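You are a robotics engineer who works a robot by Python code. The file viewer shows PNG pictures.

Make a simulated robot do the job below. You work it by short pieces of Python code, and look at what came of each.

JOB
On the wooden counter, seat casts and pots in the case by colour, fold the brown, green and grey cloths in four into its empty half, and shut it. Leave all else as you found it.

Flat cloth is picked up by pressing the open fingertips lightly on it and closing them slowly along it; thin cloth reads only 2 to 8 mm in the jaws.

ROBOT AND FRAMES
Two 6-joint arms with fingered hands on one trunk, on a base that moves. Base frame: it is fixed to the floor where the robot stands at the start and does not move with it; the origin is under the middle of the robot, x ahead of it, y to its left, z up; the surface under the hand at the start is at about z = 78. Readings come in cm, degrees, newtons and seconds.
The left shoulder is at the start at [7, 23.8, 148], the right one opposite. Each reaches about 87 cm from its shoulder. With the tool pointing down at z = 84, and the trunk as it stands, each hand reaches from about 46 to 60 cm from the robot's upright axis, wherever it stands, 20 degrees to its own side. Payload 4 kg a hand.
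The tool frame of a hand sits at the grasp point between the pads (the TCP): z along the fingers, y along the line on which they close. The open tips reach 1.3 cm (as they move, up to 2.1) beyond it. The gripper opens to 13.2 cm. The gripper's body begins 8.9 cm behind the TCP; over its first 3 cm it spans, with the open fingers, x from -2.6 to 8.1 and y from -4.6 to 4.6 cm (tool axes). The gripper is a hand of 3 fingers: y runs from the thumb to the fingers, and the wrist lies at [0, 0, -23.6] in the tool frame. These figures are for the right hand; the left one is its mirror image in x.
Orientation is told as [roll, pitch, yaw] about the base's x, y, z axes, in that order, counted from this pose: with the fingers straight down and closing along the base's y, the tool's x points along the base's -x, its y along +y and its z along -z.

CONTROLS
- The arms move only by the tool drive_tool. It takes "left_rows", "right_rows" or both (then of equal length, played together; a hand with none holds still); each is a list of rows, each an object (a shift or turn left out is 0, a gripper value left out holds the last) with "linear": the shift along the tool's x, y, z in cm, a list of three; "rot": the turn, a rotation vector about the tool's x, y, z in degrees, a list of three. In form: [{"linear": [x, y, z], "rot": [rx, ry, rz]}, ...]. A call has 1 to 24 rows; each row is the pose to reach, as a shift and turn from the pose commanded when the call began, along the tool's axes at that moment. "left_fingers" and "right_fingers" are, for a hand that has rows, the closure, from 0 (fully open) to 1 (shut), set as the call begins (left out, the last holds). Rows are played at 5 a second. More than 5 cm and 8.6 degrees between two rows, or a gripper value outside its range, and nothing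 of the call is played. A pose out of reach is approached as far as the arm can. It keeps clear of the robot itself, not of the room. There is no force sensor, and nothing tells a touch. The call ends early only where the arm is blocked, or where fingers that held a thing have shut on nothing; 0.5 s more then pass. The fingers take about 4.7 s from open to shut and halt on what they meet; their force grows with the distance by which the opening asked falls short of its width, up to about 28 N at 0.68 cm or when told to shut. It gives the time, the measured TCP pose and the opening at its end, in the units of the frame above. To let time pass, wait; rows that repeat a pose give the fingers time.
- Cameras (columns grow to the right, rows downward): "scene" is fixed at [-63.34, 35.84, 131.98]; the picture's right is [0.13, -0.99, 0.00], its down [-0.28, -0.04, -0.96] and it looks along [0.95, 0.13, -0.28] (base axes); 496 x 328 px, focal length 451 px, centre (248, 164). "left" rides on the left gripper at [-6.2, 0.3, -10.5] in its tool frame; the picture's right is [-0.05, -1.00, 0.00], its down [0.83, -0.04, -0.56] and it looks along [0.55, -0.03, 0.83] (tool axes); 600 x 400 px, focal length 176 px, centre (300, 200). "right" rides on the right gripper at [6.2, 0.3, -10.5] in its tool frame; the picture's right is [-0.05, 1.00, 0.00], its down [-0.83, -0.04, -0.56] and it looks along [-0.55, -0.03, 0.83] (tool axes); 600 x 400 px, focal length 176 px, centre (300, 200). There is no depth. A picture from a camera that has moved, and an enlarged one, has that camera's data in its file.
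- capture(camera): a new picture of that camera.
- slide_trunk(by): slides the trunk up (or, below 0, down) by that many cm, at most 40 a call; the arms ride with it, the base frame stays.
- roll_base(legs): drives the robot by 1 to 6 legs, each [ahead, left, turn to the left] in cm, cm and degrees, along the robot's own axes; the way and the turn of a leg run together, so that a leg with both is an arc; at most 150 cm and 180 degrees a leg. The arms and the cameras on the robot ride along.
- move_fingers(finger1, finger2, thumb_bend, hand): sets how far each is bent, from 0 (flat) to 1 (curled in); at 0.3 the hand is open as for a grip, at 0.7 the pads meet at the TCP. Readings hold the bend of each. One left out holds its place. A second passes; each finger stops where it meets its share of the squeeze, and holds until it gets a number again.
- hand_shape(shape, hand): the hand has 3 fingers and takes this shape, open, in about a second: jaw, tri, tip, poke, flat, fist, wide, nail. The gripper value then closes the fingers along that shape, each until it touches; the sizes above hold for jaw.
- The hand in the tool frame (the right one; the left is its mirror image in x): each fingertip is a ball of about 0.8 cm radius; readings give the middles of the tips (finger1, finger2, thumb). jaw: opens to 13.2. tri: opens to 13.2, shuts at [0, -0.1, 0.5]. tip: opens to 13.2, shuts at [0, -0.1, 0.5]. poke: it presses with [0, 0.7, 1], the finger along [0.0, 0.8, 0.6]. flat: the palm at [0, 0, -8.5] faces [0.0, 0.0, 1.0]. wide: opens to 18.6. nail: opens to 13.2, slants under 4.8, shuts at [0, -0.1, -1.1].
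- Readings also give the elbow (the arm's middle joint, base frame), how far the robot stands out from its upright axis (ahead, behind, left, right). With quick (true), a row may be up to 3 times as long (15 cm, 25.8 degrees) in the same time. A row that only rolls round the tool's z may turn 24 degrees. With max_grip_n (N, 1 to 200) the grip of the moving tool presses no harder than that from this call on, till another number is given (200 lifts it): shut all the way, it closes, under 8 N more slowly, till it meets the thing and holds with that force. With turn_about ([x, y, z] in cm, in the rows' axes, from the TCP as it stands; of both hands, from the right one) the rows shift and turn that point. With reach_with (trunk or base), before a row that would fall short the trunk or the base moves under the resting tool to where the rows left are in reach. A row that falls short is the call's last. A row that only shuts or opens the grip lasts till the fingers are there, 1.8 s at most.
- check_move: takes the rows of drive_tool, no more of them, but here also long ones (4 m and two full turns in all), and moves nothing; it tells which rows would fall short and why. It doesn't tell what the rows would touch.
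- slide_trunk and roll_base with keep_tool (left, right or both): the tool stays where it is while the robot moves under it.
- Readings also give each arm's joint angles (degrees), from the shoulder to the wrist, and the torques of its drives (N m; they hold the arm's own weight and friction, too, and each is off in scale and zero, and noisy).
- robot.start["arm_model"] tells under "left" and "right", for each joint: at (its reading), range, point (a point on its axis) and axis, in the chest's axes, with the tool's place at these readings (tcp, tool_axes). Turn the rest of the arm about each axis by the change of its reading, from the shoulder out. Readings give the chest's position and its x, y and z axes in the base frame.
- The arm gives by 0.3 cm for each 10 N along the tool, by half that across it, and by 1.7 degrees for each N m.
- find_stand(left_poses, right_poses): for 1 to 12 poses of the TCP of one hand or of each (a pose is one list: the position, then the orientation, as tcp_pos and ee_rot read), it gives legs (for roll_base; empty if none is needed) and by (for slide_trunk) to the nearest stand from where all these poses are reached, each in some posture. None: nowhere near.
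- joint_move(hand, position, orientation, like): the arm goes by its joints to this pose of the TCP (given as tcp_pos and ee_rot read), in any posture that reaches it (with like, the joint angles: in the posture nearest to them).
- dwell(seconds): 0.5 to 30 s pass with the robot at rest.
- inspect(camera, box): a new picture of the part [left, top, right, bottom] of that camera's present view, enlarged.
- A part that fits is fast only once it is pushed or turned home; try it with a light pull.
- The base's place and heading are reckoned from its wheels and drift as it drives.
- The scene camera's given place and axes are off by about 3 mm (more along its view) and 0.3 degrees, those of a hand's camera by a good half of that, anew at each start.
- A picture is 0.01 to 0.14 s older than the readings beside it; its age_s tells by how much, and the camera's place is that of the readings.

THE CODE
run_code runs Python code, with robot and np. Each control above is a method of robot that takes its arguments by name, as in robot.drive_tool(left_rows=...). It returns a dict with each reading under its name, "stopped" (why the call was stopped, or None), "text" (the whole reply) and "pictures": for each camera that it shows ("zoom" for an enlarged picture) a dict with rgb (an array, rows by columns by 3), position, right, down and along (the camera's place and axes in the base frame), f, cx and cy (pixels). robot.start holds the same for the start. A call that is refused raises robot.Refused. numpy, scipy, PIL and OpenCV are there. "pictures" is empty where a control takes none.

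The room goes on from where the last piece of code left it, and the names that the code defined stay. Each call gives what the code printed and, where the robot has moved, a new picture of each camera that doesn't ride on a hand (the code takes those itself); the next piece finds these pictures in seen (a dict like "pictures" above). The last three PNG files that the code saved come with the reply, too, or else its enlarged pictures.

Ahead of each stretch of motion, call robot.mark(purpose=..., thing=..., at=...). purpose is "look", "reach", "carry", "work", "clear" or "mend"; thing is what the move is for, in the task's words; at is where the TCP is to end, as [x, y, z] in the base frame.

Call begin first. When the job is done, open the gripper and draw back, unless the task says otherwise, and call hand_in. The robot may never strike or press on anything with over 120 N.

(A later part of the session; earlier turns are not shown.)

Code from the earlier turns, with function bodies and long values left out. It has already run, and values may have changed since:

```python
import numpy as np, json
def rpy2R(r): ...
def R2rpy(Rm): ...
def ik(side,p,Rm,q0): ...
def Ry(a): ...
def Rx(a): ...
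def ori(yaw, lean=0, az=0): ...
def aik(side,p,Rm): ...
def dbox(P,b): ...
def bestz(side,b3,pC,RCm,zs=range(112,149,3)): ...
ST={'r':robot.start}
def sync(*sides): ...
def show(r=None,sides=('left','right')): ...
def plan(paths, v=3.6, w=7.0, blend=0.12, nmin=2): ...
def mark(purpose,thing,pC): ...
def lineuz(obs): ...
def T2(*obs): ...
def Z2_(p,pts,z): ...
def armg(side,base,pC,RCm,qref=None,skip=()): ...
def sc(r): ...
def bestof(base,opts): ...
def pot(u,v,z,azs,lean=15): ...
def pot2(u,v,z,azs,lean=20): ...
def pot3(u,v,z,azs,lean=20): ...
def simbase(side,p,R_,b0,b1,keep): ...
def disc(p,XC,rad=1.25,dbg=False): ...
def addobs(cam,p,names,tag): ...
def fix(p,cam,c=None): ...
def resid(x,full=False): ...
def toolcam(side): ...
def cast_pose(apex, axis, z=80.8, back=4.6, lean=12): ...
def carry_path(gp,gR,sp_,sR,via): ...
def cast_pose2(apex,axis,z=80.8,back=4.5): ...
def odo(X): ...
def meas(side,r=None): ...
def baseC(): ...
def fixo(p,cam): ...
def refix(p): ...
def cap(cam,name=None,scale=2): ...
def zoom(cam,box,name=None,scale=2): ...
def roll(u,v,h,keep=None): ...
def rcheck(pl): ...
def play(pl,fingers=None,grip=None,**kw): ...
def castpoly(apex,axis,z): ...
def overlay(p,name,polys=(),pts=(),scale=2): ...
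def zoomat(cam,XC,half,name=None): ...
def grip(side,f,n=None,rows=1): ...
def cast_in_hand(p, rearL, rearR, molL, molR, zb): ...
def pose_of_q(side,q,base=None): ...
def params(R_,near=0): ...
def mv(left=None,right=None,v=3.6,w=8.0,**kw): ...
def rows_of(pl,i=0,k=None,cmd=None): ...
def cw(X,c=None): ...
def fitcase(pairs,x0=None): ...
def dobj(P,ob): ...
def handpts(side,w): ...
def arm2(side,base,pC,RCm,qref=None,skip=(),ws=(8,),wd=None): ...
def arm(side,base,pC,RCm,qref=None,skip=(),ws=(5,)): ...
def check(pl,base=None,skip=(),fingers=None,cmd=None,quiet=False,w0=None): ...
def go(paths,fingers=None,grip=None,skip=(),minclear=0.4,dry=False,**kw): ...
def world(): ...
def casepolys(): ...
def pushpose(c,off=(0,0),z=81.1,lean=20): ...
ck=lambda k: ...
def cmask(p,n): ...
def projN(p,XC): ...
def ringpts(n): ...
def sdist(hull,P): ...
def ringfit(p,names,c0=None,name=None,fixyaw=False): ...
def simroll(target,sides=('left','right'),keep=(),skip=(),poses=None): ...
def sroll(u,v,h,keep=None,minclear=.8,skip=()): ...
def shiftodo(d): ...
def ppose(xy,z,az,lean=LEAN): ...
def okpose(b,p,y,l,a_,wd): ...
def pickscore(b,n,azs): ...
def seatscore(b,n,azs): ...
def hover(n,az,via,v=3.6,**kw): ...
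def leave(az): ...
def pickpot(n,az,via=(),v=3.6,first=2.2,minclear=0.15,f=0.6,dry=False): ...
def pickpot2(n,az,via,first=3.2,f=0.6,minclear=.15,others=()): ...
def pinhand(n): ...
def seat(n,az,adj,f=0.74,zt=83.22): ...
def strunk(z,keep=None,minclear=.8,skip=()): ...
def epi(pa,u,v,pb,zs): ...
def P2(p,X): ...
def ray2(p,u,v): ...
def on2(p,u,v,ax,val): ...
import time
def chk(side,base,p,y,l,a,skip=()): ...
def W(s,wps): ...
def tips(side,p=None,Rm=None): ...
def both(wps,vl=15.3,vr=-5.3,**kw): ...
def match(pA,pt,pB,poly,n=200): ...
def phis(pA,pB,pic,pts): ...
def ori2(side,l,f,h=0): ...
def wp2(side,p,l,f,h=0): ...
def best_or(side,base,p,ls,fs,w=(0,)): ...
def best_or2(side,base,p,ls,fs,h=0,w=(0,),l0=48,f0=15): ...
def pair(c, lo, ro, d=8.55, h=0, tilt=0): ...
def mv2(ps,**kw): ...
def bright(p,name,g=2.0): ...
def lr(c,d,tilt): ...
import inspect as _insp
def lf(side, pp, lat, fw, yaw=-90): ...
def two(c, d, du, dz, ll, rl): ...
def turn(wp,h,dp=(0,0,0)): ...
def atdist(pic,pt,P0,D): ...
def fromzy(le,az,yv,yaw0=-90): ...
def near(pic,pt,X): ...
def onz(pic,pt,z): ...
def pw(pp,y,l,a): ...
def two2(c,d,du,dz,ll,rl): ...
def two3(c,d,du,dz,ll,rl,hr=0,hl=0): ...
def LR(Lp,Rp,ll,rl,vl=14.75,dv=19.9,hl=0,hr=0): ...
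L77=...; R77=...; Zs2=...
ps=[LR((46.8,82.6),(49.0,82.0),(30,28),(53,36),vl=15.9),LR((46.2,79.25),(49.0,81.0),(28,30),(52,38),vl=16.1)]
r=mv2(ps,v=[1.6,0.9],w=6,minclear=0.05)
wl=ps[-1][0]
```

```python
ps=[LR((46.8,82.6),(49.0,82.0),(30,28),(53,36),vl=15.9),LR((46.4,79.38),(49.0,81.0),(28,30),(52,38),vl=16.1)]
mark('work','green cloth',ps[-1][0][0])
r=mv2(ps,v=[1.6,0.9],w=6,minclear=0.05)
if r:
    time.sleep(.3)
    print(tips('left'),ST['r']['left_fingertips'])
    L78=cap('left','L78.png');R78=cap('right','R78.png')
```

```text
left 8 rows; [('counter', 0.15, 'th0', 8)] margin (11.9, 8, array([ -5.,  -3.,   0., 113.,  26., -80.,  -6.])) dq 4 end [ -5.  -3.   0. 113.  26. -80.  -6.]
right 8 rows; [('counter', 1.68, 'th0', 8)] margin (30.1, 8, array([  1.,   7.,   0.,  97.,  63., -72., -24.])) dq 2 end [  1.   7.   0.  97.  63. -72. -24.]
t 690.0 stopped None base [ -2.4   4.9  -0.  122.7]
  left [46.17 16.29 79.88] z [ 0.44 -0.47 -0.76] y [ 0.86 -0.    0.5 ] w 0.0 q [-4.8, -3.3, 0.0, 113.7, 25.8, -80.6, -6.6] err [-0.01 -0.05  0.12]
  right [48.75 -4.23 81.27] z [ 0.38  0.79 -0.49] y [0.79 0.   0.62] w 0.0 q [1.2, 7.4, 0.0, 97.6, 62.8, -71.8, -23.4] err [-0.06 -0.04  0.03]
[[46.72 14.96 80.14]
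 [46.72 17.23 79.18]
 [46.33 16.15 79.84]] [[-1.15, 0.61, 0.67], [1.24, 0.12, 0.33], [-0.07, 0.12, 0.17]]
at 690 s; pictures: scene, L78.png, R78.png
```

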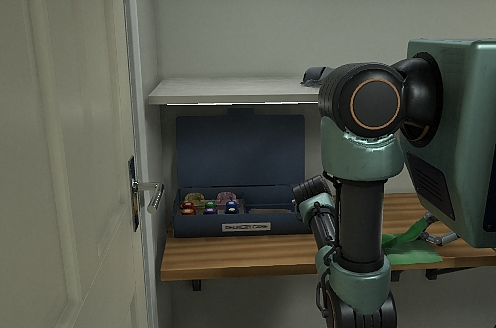

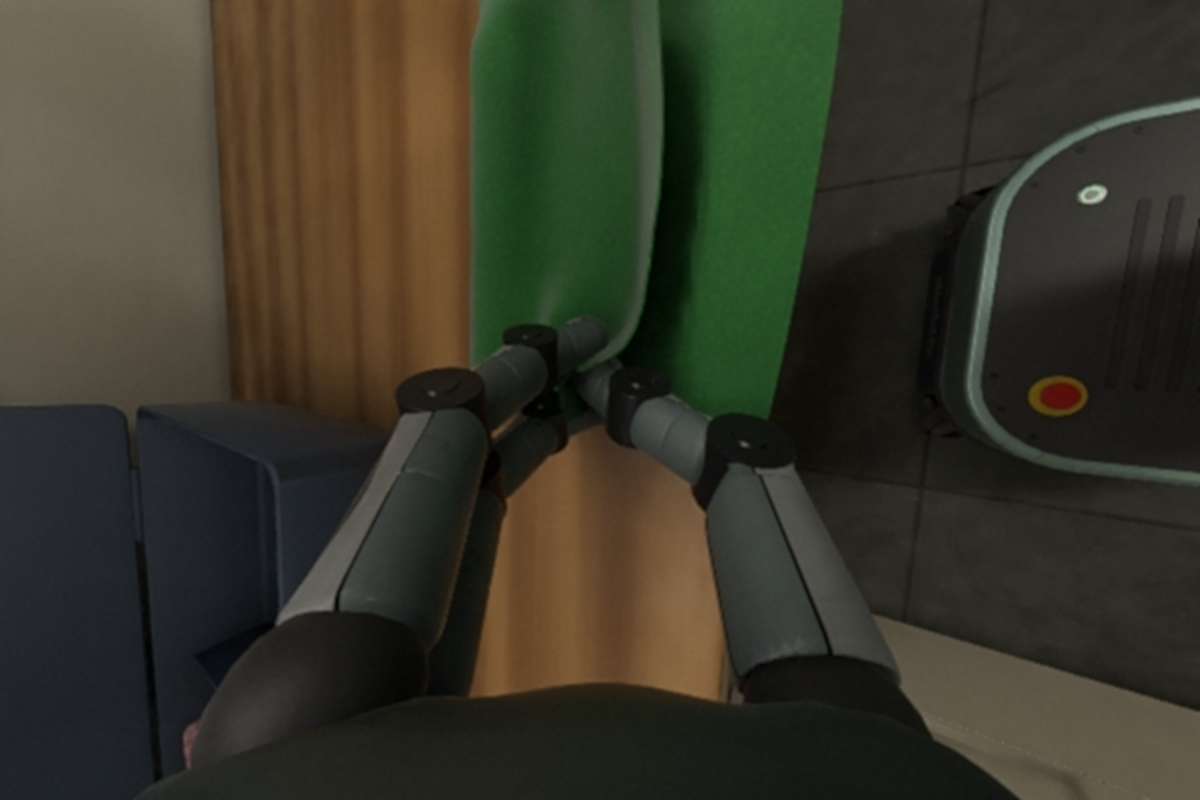

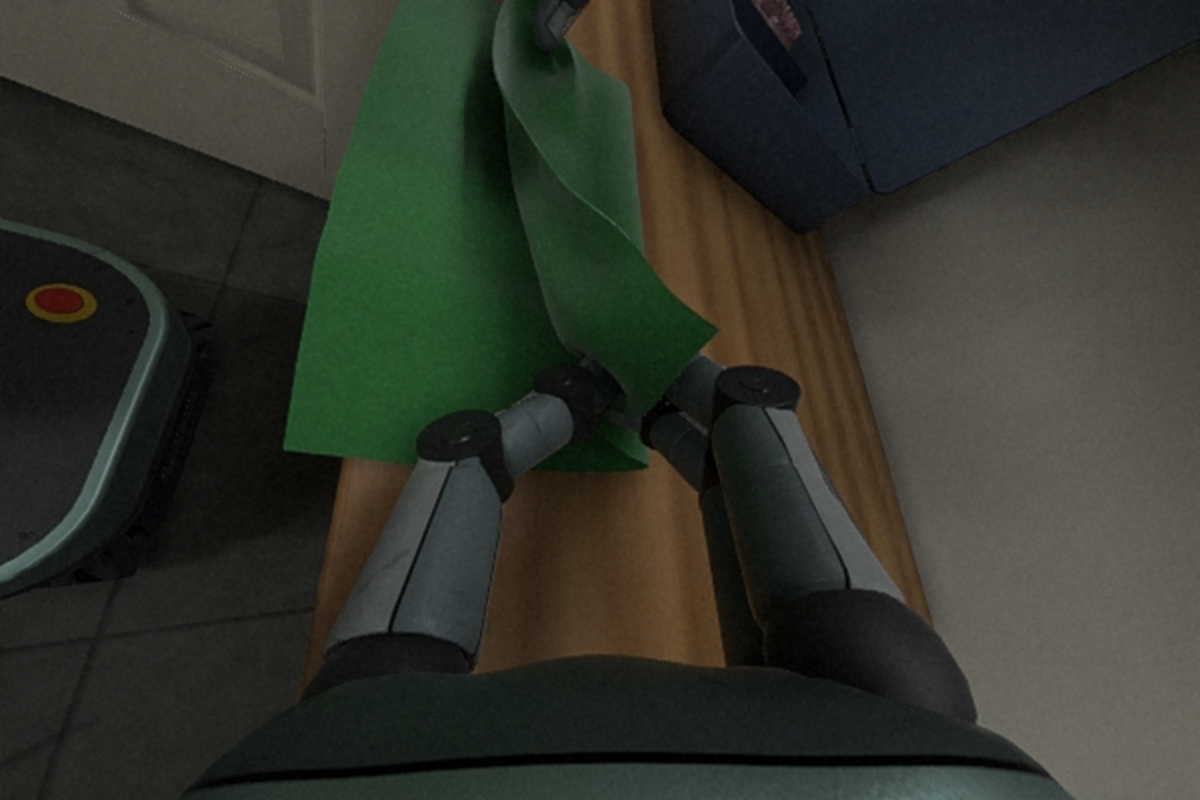

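```python
ps=[LR((44.3,79.42),(47.0,81.0),(28,30),(52,40),vl=16.1)]
r=mv2(ps,v=0.6,w=6,minclear=0.05)
if r:
    time.sleep(.3)
    print(tips('left'),ST['r']['left_fingertips'])
    L79=cap('left','L79.png');R79=cap('right','R79.png');Zs2=zoom('scene',(365,190,455,300),None);bright(Zs2,'Zs2.png',1.8)
```

```text
left 5 rows; [('counter', 0.16, 'th0', 1)] margin (11.5, 4, array([ -8.,  -3.,   0., 116.,  26., -80.,  -7.])) dq 2 end [ -8.  -3.   0. 117.  26. -80.  -7.]
right 5 rows; [('counter', 1.65, 'th0', 5)] margin (30.1, 1, array([  1.,   7.,   0.,  97.,  63., -71., -24.])) dq 2 end [ -3.   8.   0. 101.  64. -70. -25.]
t 691.5 stopped None base [ -2.4   4.9  -0.  122.7]
  left [44.12 16.36 79.87] z [ 0.44 -0.47 -0.76] y [ 0.86 -0.    0.5 ] w 0.0 q [-8.5, -3.4, 0.0, 117.3, 25.8, -80.6, -6.9] err [0.04 0.03 0.07]
  right [46.78 -4.24 81.31] z [ 0.39  0.79 -0.47] y [ 0.77 -0.    0.64] w 0.0 q [-3.2, 8.1, 0.0, 101.5, 64.2, -69.8, -24.9] err [-0.02 -0.05  0.07]
[[44.67 15.03 80.13]
 [44.66 17.3  79.17]
 [44.28 16.22 79.83]] [[-1.15, 0.61, 0.67], [1.24, 0.12, 0.33], [-0.07, 0.12, 0.17]]
at 692 s; pictures: scene, L79.png, R79.png, Zs2.png
```

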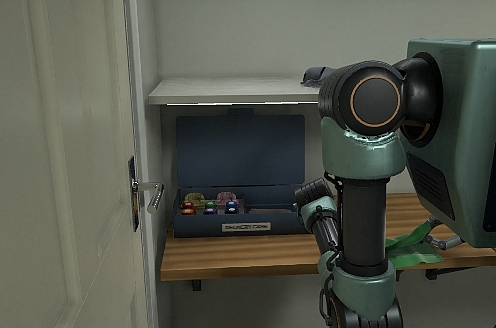

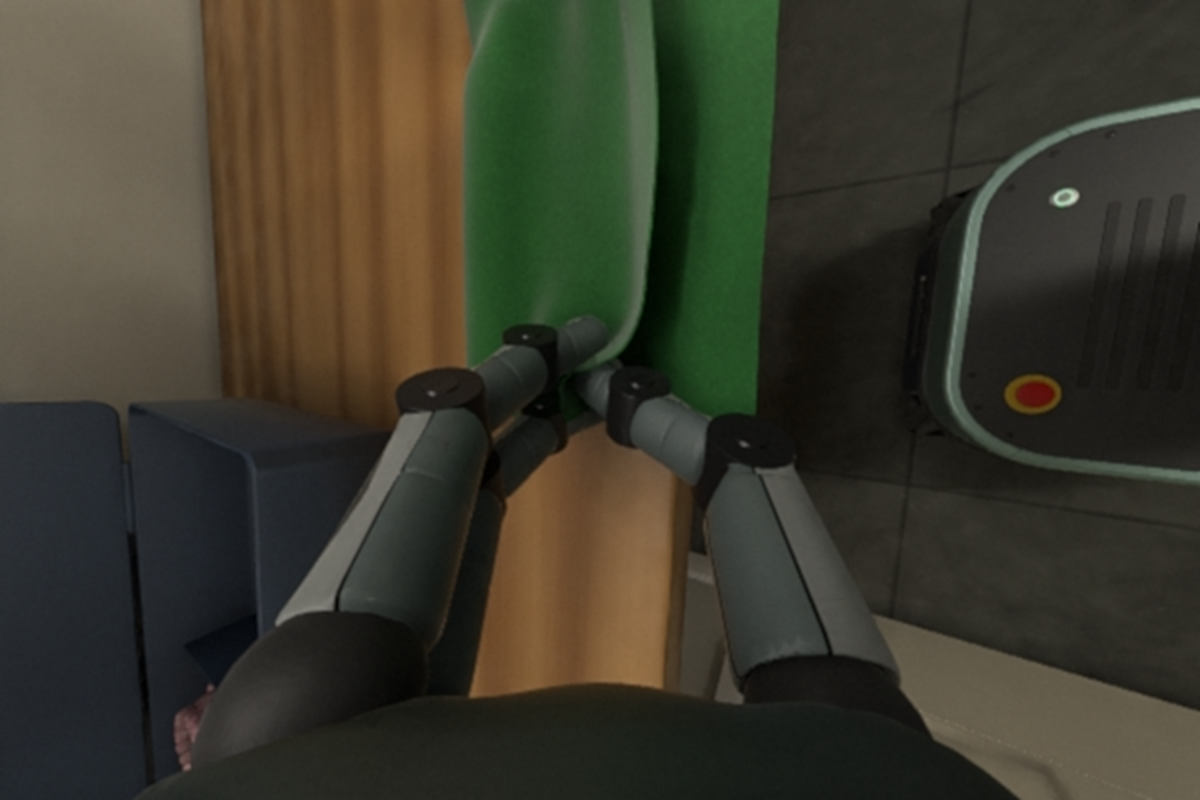

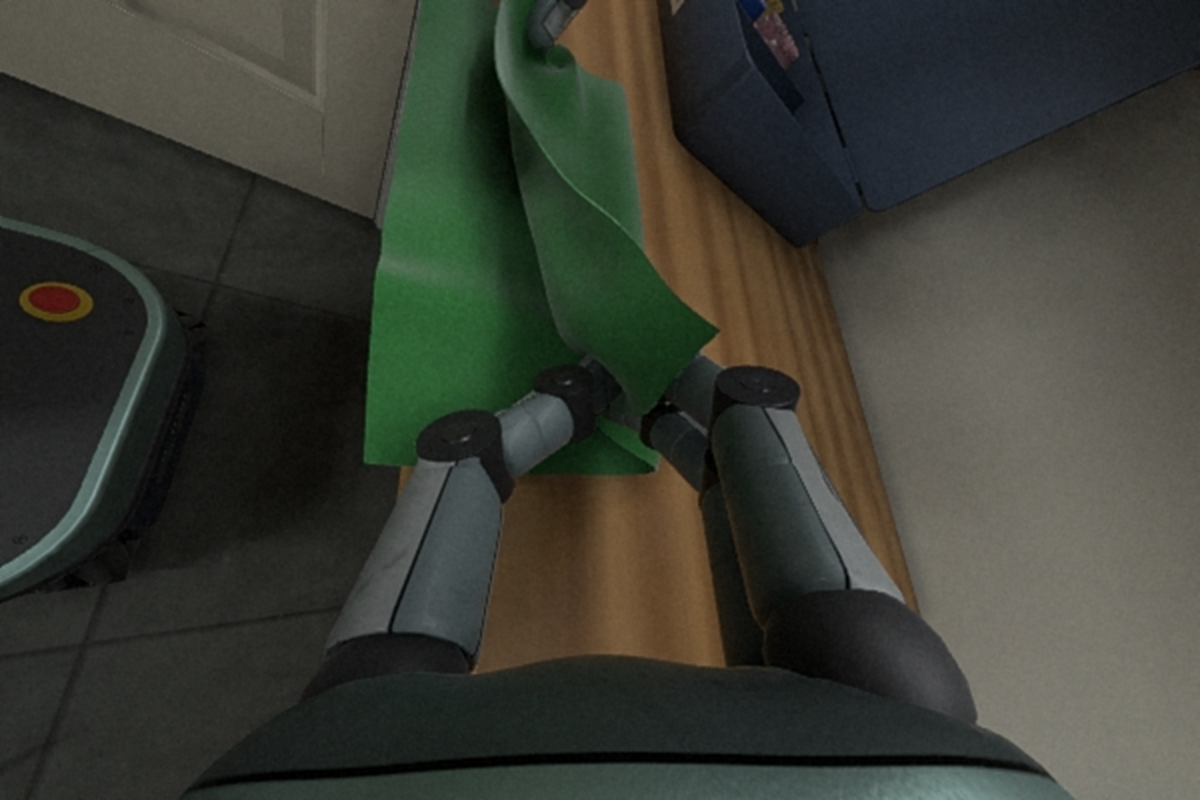

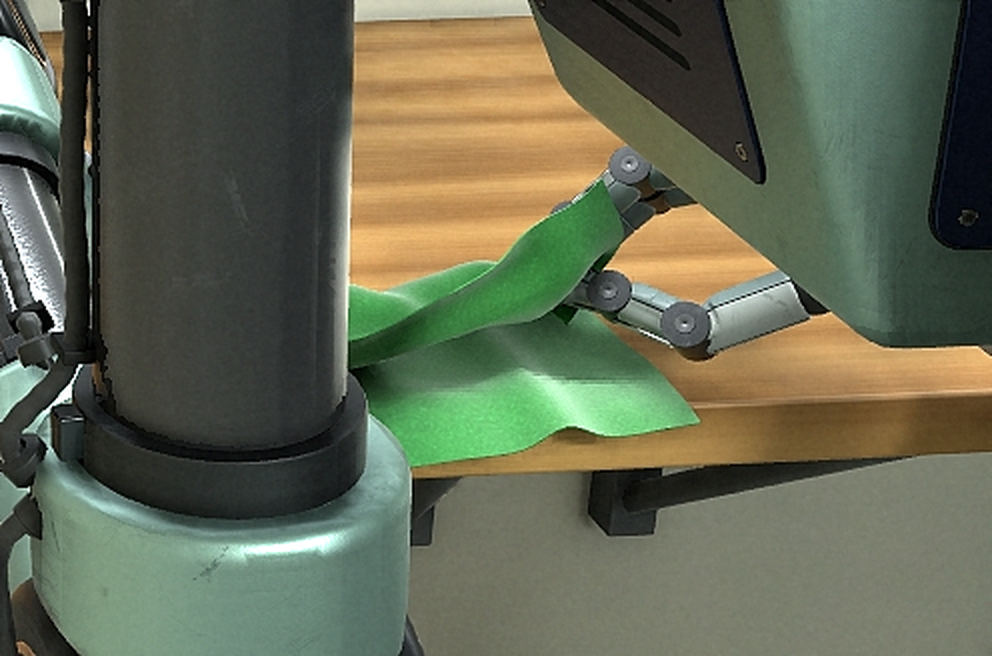

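```python
ps=[LR((43.9,80.7),(47.0,81.3),(30,33),(52,44),vl=16.2),LR((41.5,80.2),(46.8,81.7),(37,43),(50,53),vl=16.5,dv=19.6)]
print(ps[-1])
r=mv2(ps,v=1.0,w=6,minclear=0.05)
if r:
    time.sleep(.4)
    L80=cap('left','L80.png');R80=cap('right','R80.png');Zs2=zoom('scene',(365,190,455,300),None);bright(Zs2,'Zs2.png',1.8)
```

```text
[(array([41.23, 16.8 , 80.49]), np.float64(-105.01668198783597), np.float64(54.26162169487622), np.float64(-47.85356955640909)), (array([46.54, -3.48, 81.89]), np.float64(-63.82335825756866), np.float64(67.24202989890792), np.float64(56.17258604454717))]
left 5 rows; [('counter', 0.46, 'th0', 1)] margin (12.4, 1, array([ -9.,  -3.,   0., 117.,  27., -80.,  -7.])) dq 6 end [-19.   8.   0. 119.  47. -62. -18.]
right 5 rows; [('counter', 1.56, 'th2', 5)] margin (28.5, 5, array([ -8.,   5.,   0., 104.,  65., -61., -39.])) dq 4 end [ -8.   5.   0. 104.  65. -61. -39.]
t 693.1 stopped None base [ -2.4   5.   -0.  122.7]
  left [41.22 16.83 80.54] z [ 0.54 -0.6  -0.59] y [ 0.73 -0.    0.68] w 0.0 q [-19.5, 7.0, 0.0, 119.9, 46.5, -62.1, -18.2] err [-0.    0.03  0.05]
  right [46.55 -3.43 81.84] z [ 0.52  0.76 -0.39] y [ 0.6 -0.   0.8] w 0.0 q [-8.8, 5.7, 0.0, 104.8, 65.4, -60.3, -38.7] err [ 0.    0.05 -0.05]
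at 694 s; pictures: scene, L80.png, R80.png, Zs2.png
```

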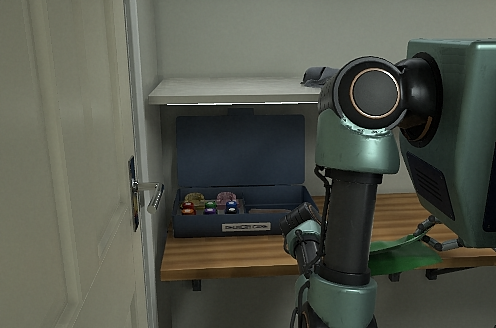

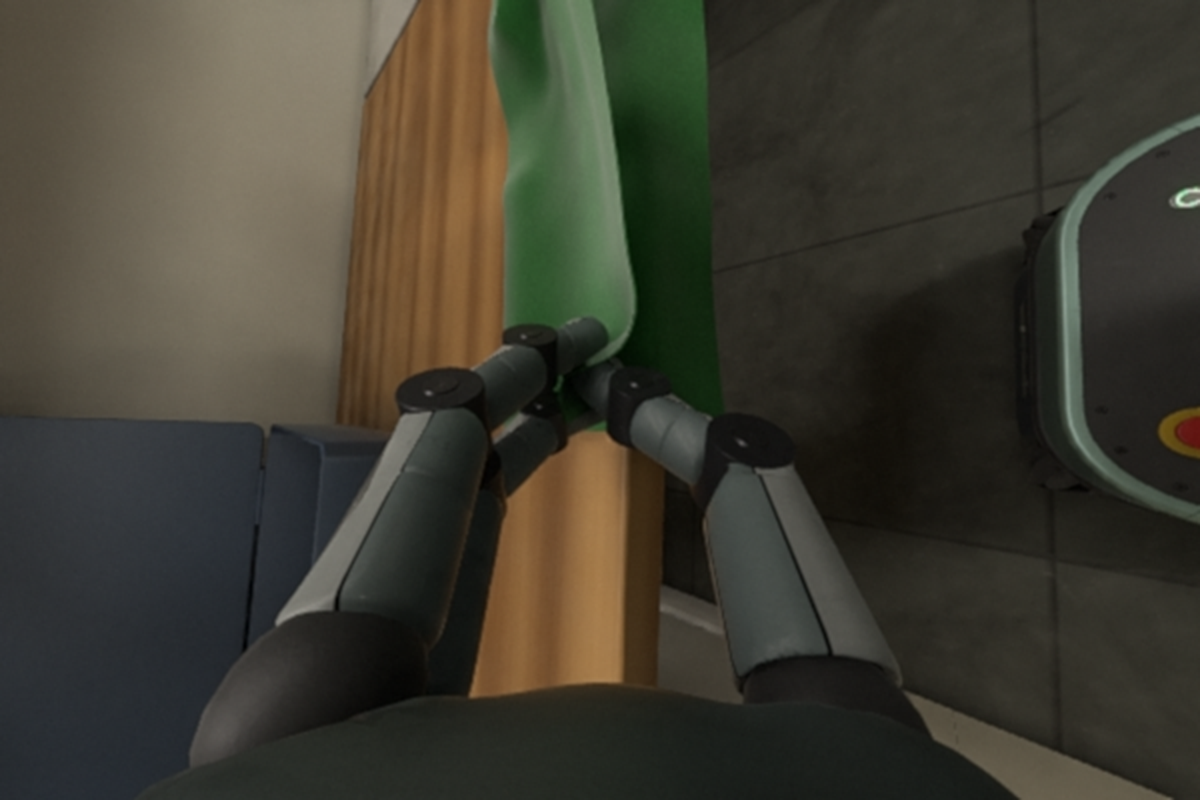

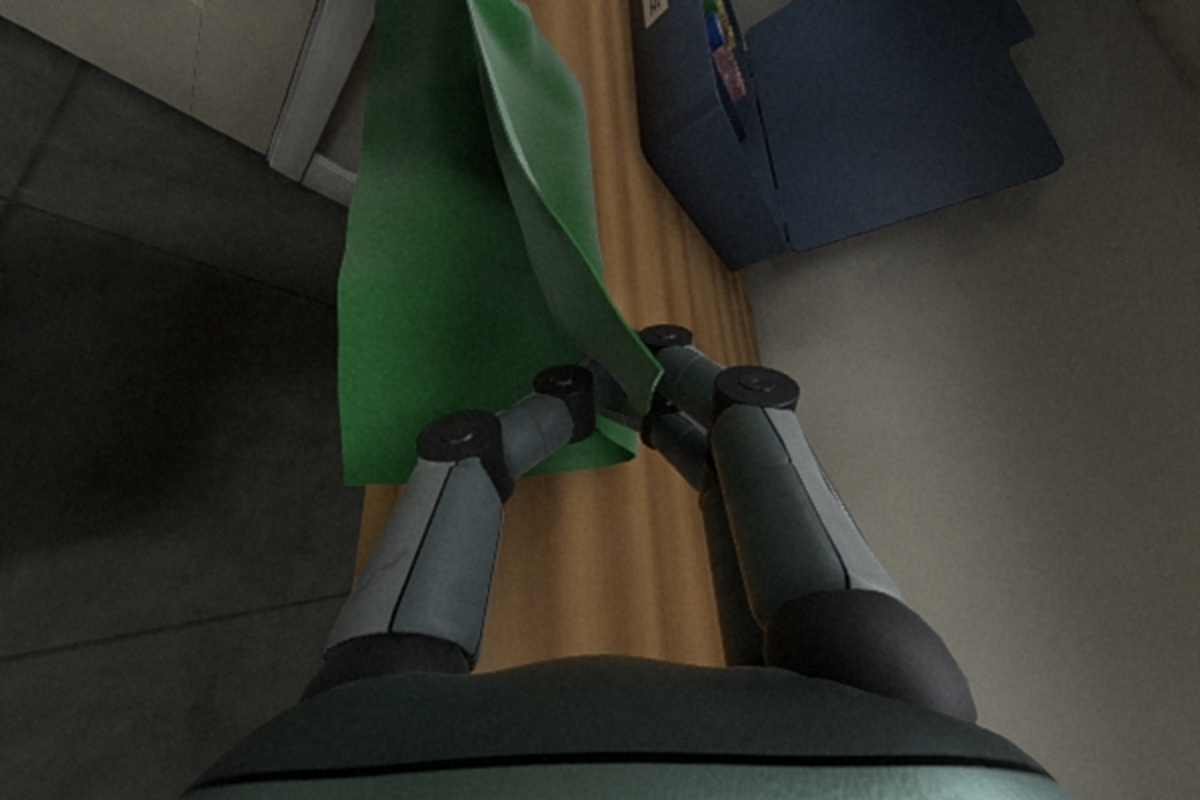

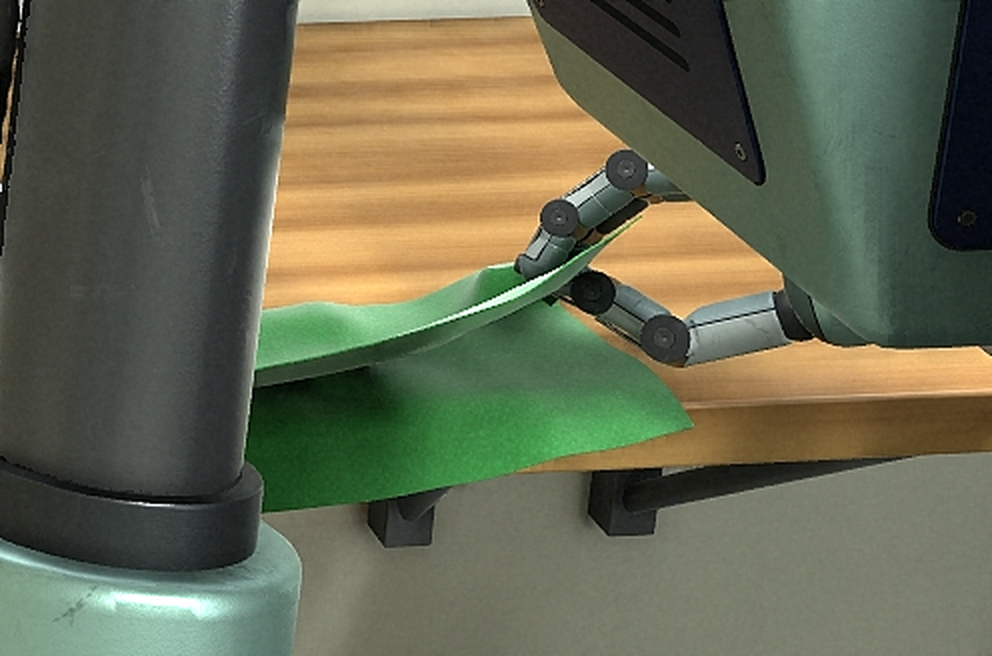

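```python
print('BR',T2((Zs2,693,426),(R80,345,485)))
be=[(265,510),(330,508),(400,500),(470,488),(540,470),(620,450),(693,426)]
for pt in [(705,10),(710,150),(714,280),(722,400)]: print('bottom',match(L80,pt,Zs2,be))
for pt in [(340,380),(340,280),(352,195),(367,90),(375,10)]: print('bottom R',match(R80,pt,Zs2,be))
for pt in [(503,320),(503,200),(490,50)]: print('fold',on2(L80,*pt,2,79.0))
for pt in [(636,455),(598,250),(585,100),(530,15)]: print('fold R',on2(R80,*pt,2,79.0))
te=[(255,383),(330,368),(420,345),(500,312),(560,278),(600,245),(640,216)]
for pt in [(636,300),(620,170),(600,40)]: print('top',match(L80,pt,Zs2,te))
print('TR',T2((Zs2,640,216),(R80,662,370)))
```

```text
BR (array([40.89, -6.69, 77.44]), [0.05, 0.05])
bottom (array([39.83,  0.44, 76.24]), 0.0, (np.float64(532.0), np.float64(472.0)))
bottom (array([39.96,  5.97, 75.14]), 0.01, (np.float64(397.0), np.float64(500.0)))
bottom (array([39.64, 11.78, 75.14]), 0.21, (np.float64(265.0), np.float64(510.0)))
bottom (array([37.02, 15.23, 77.65]), 2.44, (np.float64(265.0), np.float64(510.0)))
bottom R (array([40.6 , -3.49, 76.6 ]), 0.0, (np.float64(618.0), np.float64(451.0)))
bottom R (array([40.26,  0.14, 76.01]), 0.0, (np.float64(534.0), np.float64(471.0)))
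bottom R (array([40.31,  4.37, 75.13]), 0.0, (np.float64(431.0), np.float64(495.0)))
bottom R (array([40.18, 10.16, 74.83]), 0.0, (np.float64(294.0), np.float64(509.0)))
bottom R (array([39.25, 12.11, 76.07]), 0.62, (np.float64(265.0), np.float64(510.0)))
fold [49.63 13.14 79.  ]
fold [50.32  6.22 79.  ]
fold [52.79 -4.41 79.  ]
fold R [53.05 -5.09 79.  ]
fold R [50.62  6.01 79.  ]
fold R [49.97 16.73 79.  ]
fold R [45.55 17.97 79.  ]
top (array([39.5 , 13.51, 80.88]), 1.01, (np.float64(255.0), np.float64(383.0)))
top (array([40.42, 10.05, 80.86]), 0.02, (np.float64(305.0), np.float64(373.0)))
top (array([41.04,  5.58, 81.45]), 0.0, (np.float64(409.0), np.float64(348.0)))
TR (array([43.65, -4.85, 85.75]), [0.1, 0.1])
at 694 s; pictures: none, as the robot has not moved
```

```python
wl,wr=ps[-1]
mark('clear','green cloth',(42,-11,84.5))
r=mv(left=[(wl[0]+np.array([0,0,0.35]),*wl[1:])],right=[(wr[0]+np.array([0,0,0.7]),*wr[1:])],v=0.25,w=6,fingers={'left':1-1.6/13.2,'right':1-1.8/13.2},minclear=0.0)
if r:
    r=mv(left=[(wl[0]+np.array([-1.5,1.9,1.2]),*wl[1:]),((39.3,22,84),-100,56,-48)],right=[(wr[0]+np.array([-1.6,-3.2,1.2]),*wr[1:]),((43.5,-10.5,84.3),-66,66,58)],v=1.3,w=6,minclear=0.1)
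if r:
    time.sleep(.6)
    L81=cap('left','L81.png');R81=cap('right','R81.png');Zs2=zoom('scene',(365,190,455,300),None);bright(Zs2,'Zs2.png',1.8)
```

```text
left 4 rows; [('counter', 0.95, 'th0', 1)] margin (24.1, 3, array([-19.,   7.,   0., 120.,  47., -62., -18.])) dq 2 end [-19.   7.   0. 120.  47. -62. -18.]
right 4 rows; [('counter', 1.58, 'th2', 1)] margin (28.6, 1, array([ -8.,   6.,   0., 104.,  65., -61., -39.])) dq 2 end [ -8.   6.   0. 106.  65. -61. -38.]
t 694.9 stopped None base [ -2.4   5.   -0.  122.7]
  left [41.3  16.83 80.87] z [ 0.54 -0.6  -0.59] y [ 0.73 -0.    0.68] w 1.8 q [-19.2, 7.1, 0.0, 120.3, 46.4, -62.6, -17.6] err [0.08 0.03 0.03]
  right [46.54 -3.48 82.58] z [ 0.52  0.76 -0.39] y [ 0.6 -0.   0.8] w 1.9 q [-8.8, 5.9, 0.0, 106.1, 65.0, -60.8, -37.4] err [-0.01  0.   -0.01]
left 8 rows; [('counter', 1.29, 'th0', 1)] margin (18.6, 8, array([-25.,  30.,   0., 125.,  61., -50.,  -4.])) dq 4 end [-25.  30.   0. 125.  61. -50.  -4.]
right 8 rows; [('counter', 2.08, 'th2', 1)] margin (29.4, 1, array([ -9.,   6.,   0., 106.,  65., -61., -37.])) dq 4 end [-13.  24.   0. 110.  80. -57. -31.]
t 697.1 stopped None base [ -2.4   5.   -0.  122.7]
  left [39.31 21.97 83.97] z [ 0.55 -0.62 -0.56] y [0.75 0.08 0.66] w 1.75 q [-24.9, 29.2, 0.0, 125.7, 60.6, -50.5, -4.4] err [ 0.01 -0.03 -0.03]
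  right [ 43.49 -10.47  84.32] z [ 0.48  0.78 -0.4 ] y [ 0.65 -0.01  0.76] w 1.88 q [-13.8, 25.0, 0.0, 110.8, 81.0, -56.1, -31.5] err [-0.01  0.03  0.02]
at 697 s; pictures: scene, L81.png, R81.png, Zs2.png
```

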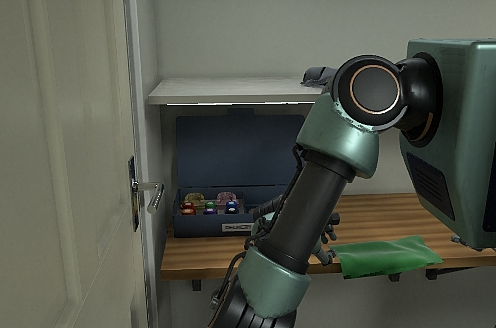

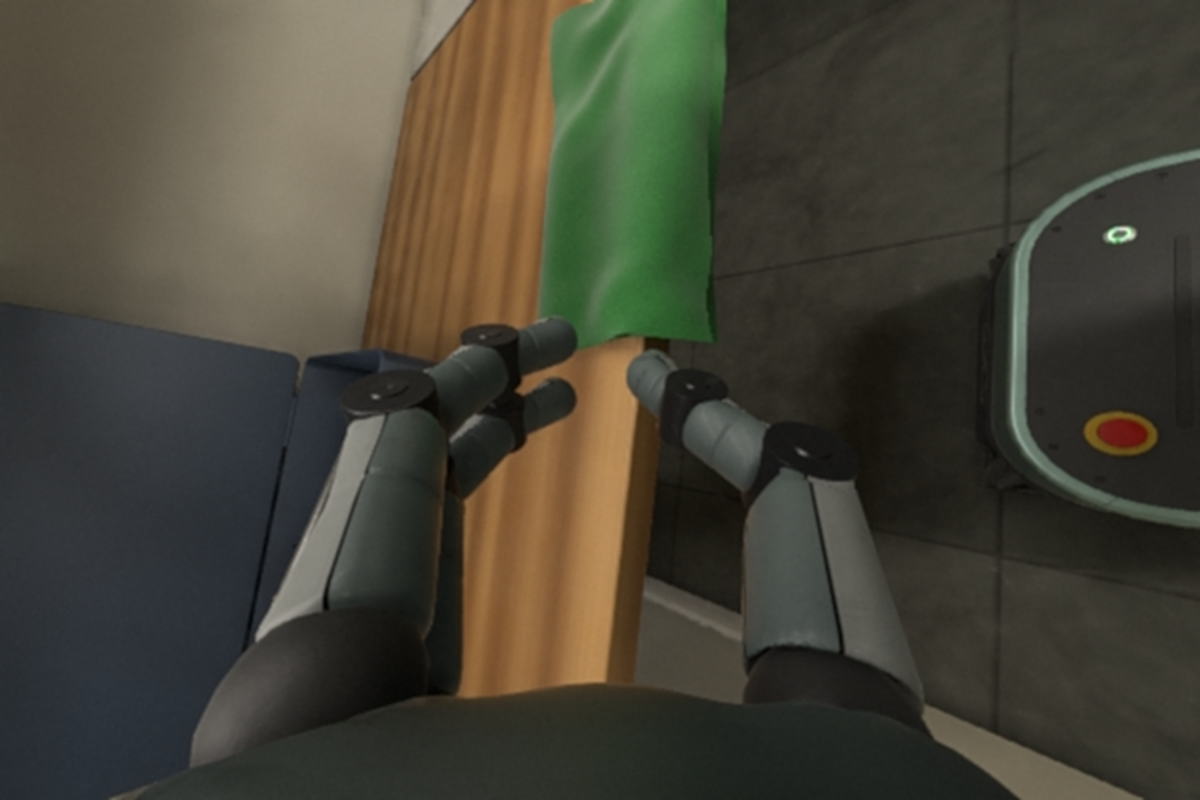

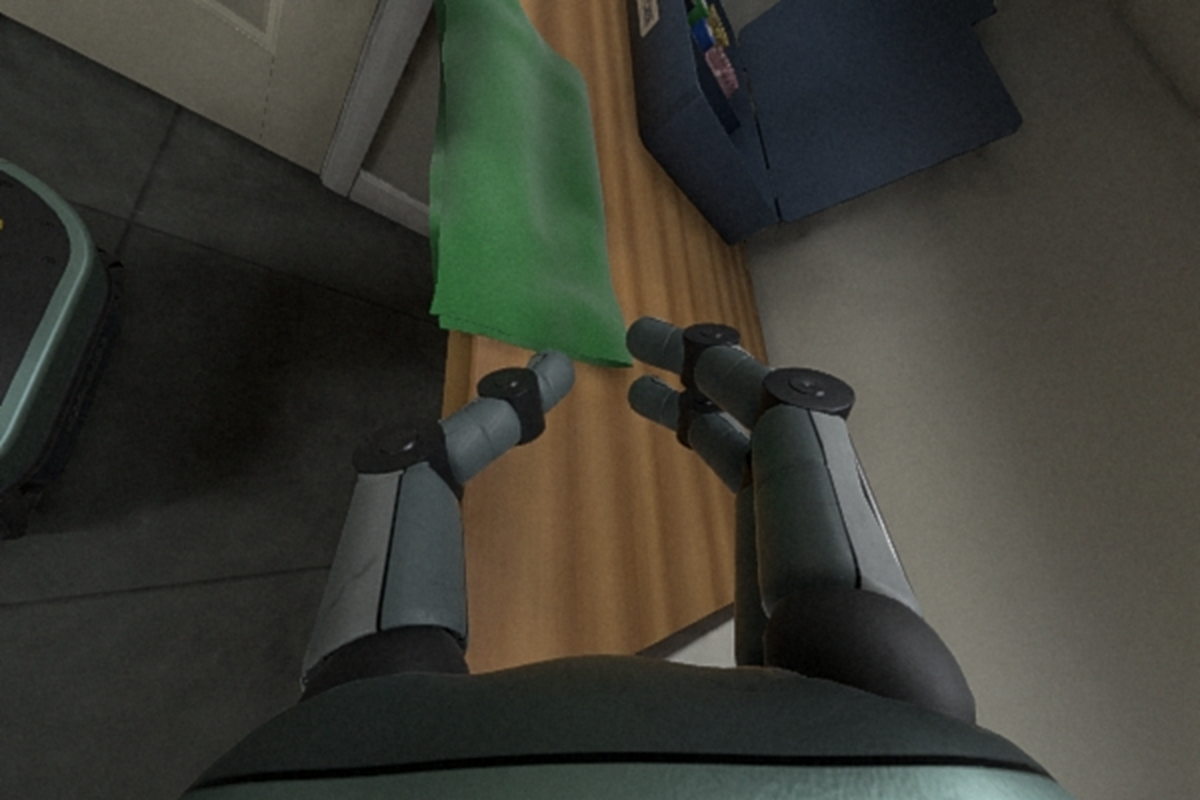

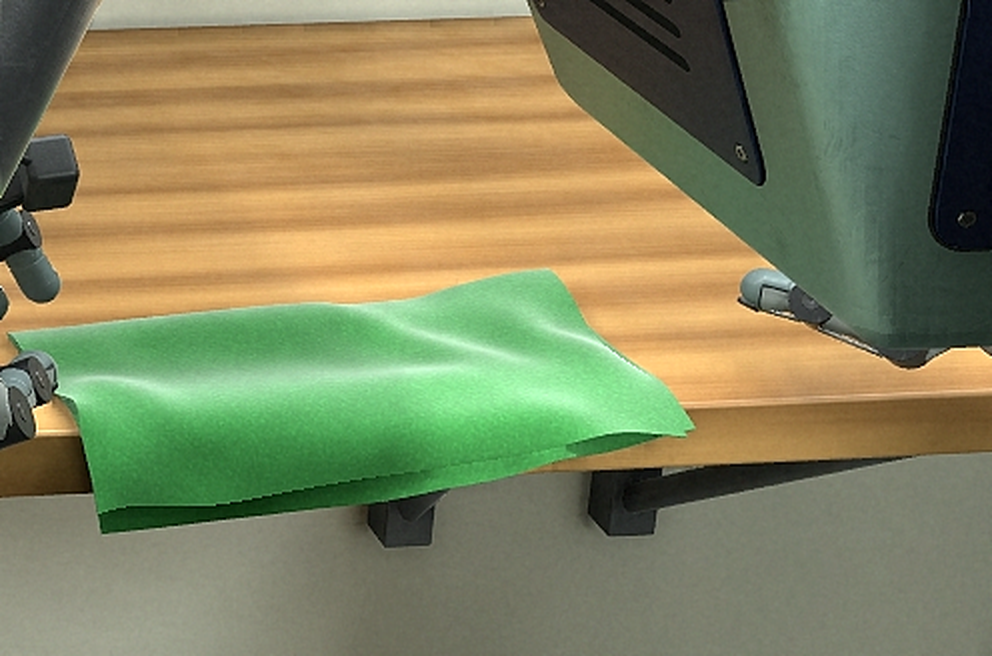

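```python
Zl2=zoom('left',(290,140,380,200),None);bright(Zl2,'Zl2.png',1.8)
Zs3=zoom('scene',(325,245,365,285),None);bright(Zs3,'Zs3.png',1.8)
```

```text
at 697 s; pictures: Zl2.png, Zs3.png
```

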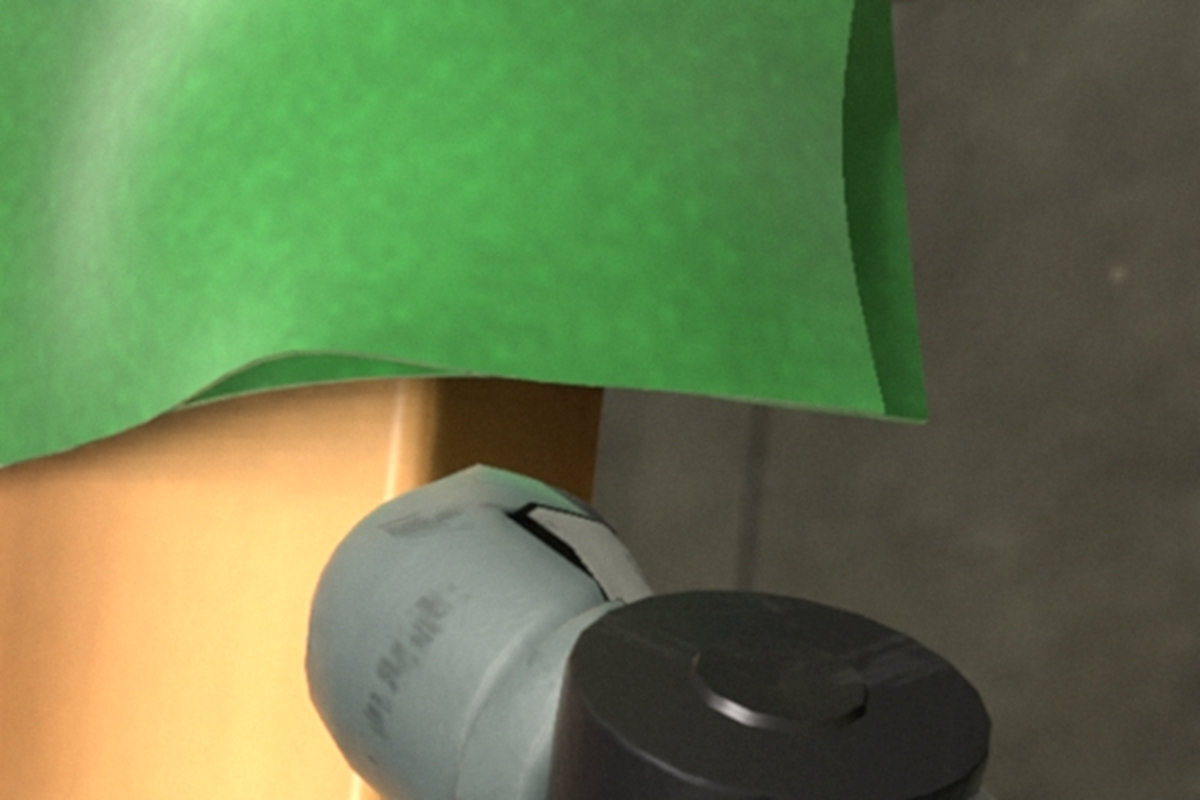

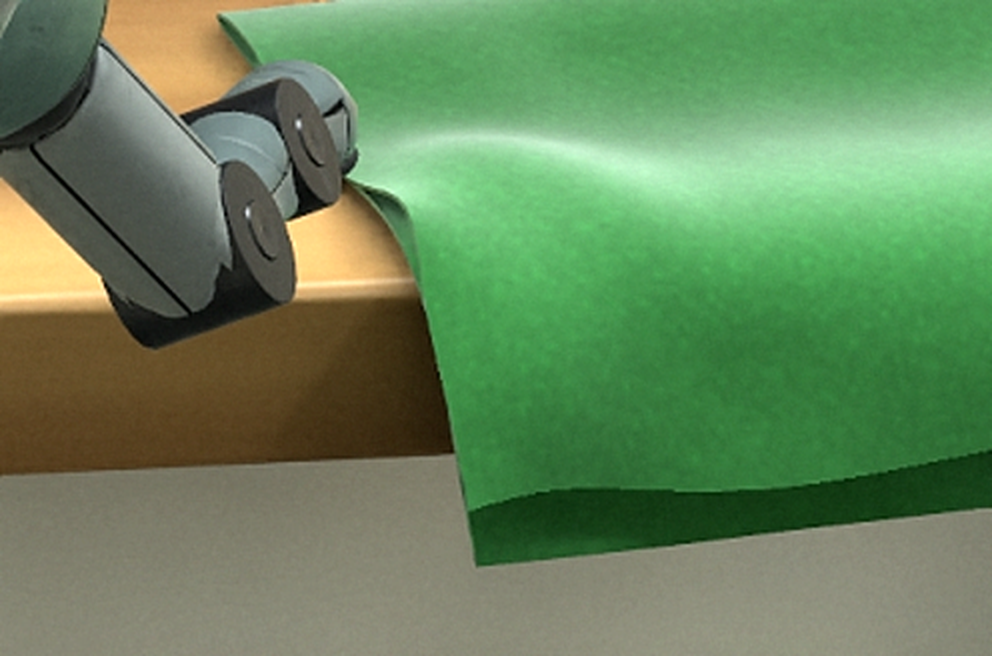

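```python
print('bottom corner',T2((Zl2,926,421),(Zs3,477,566)),'top corner',T2((Zl2,884,413),(Zs3,470,511)))
le=[(477,566),(455,455),(428,310),(412,260),(385,212),(345,180)]
for pt in [(750,398),(600,385),(500,377),(400,378),(250,392)]: print(pt,match(Zl2,pt,Zs3,le))
print('edge top',on2(Zl2,415,430,2,77.9),on2(Zs3,300,293,2,77.9),'edge bottom',on2(Zl2,598,440,2,74.9),on2(Zs3,300,462,2,74.9))
print('fold corner',on2(Zs3,218,15,2,78.6))
```

```text
bottom corner (array([39.04, 18.4 , 74.81]), [0.08, 0.08]) top corner (array([39.  , 18.58, 75.74]), [0.07, 0.07])
(750, 398) (array([41.27, 17.67, 73.45]), 0.08, (np.float64(477.0), np.float64(566.0)))
(600, 385) (array([43.67, 16.92, 71.97]), 0.05, (np.float64(477.0), np.float64(566.0)))
(500, 377) (array([45.64, 16.3 , 70.76]), 0.02, (np.float64(477.0), np.float64(566.0)))
(400, 378) (array([42.96, 18.17, 76.62]), 0.0, (np.float64(430.0), np.float64(320.0)))
(250, 392) (array([43.69, 18.56, 77.75]), 0.0, (np.float64(395.0), np.float64(230.0)))
edge top [41.89 19.04 77.9 ] [41.66 20.56 77.9 ] edge bottom [41.96 18.32 74.9 ] [41.98 20.32 74.9 ]
fold corner [49.2  19.91 78.6 ]
at 697 s; pictures: none, as the robot has not moved
```

```python
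mark('reach','green cloth',(36.4,19.2,77.2))
r=sroll(-11,5,0)
if r:
    r=mv(left=[((33.5,22,81.5),-25,68,-42),((35.0,20.2,78.2),40,82,-28),((36.2,19.2,77.0),68,90,-22)],
         right=[((34.5,-9.5,84.2),-75,65,62),((34.2,-8,83.8),-85,64,66),((34,-7,83.5),-90,64,68)],v=2.2,w=8,fingers={'left':1-4.6/13.2,'right':1-4.5/13.2})
if r:
    time.sleep(.4)
    L82=cap('left','L82.png');R82=cap('right','R82.png');Zs3=zoom('scene',(315,235,395,295),None);bright(Zs3,'Zs3.png',1.8)
    print(tips('left'));print(tips('left',np.array([40.45,17.5,76.75]),ori(62,90,-16)))
```

```text
base move left [('counter', 4.87, 'th0', np.float64(0.0)), ('lwall', 12.17, 'elbow', np.float64(0.92)), ('handle', 14.05, 'fore', np.float64(0.0))] margin 18.7 end [30.69 22.05 84.  ]
base move right [('counter', 3.94, 'th0', np.float64(0.0)), ('table', 6.87, 'palm', np.float64(0.0)), ('bracket', 22.71, 'f2', np.float64(0.0))] margin 33.6 end [ 34.91 -10.45  84.3 ]
t 698.7 stopped None base [-10.8   5.   -0.  122.7]
  left [30.86 22.02 83.99] z [ 0.55 -0.62 -0.56] y [0.75 0.08 0.66] w 1.75 q [-24.9, 29.3, 0.0, 125.8, 60.6, -50.4, -4.3] err [0. 0. 0.]
  right [ 35.08 -10.43  84.31] z [ 0.48  0.78 -0.4 ] y [ 0.65 -0.01  0.76] w 1.88 q [-13.8, 24.9, 0.0, 110.8, 80.9, -56.1, -31.5] err [0. 0. 0.]
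left 21 rows; [] margin (15.8, 21, array([-23.,  -1.,   0.,  90., 133., -31.,  41.])) dq 10 end [-23.  -1.   0.  90. 133. -31.  41.]
right 21 rows; [] margin (33.6, 1, array([-13.,  24.,   0., 110.,  81., -57., -31.])) dq 2 end [ -8.  18.   0. 107.  76. -70.  -2.]
t 703.4 stopped None base [-10.8   4.9  -0.  122.7]
  left [36.22 19.18 77.05] z [ 0.93 -0.37  0.  ] y [ 0. -0. -1.] w 4.65 q [-22.9, -1.1, 0.0, 90.1, 133.0, -31.4, 41.4] err [ 0.02 -0.02  0.05]
  right [34.03 -7.06 83.46] z [ 0.34  0.83 -0.44] y [ 0.92 -0.19  0.34] w 4.53 q [-8.6, 18.3, 0.0, 107.7, 76.5, -69.8, -1.7] err [ 0.03 -0.06 -0.04]
[[37.15 20.12 74.03]
 [36.21 17.89 73.96]
 [36.63 19.07 80.17]]
[[41.43 19.11 74.05]
 [40.76 16.86 73.48]
 [40.7  16.8  79.81]]
at 703 s; pictures: scene, L82.png, R82.png, Zs3.png
```

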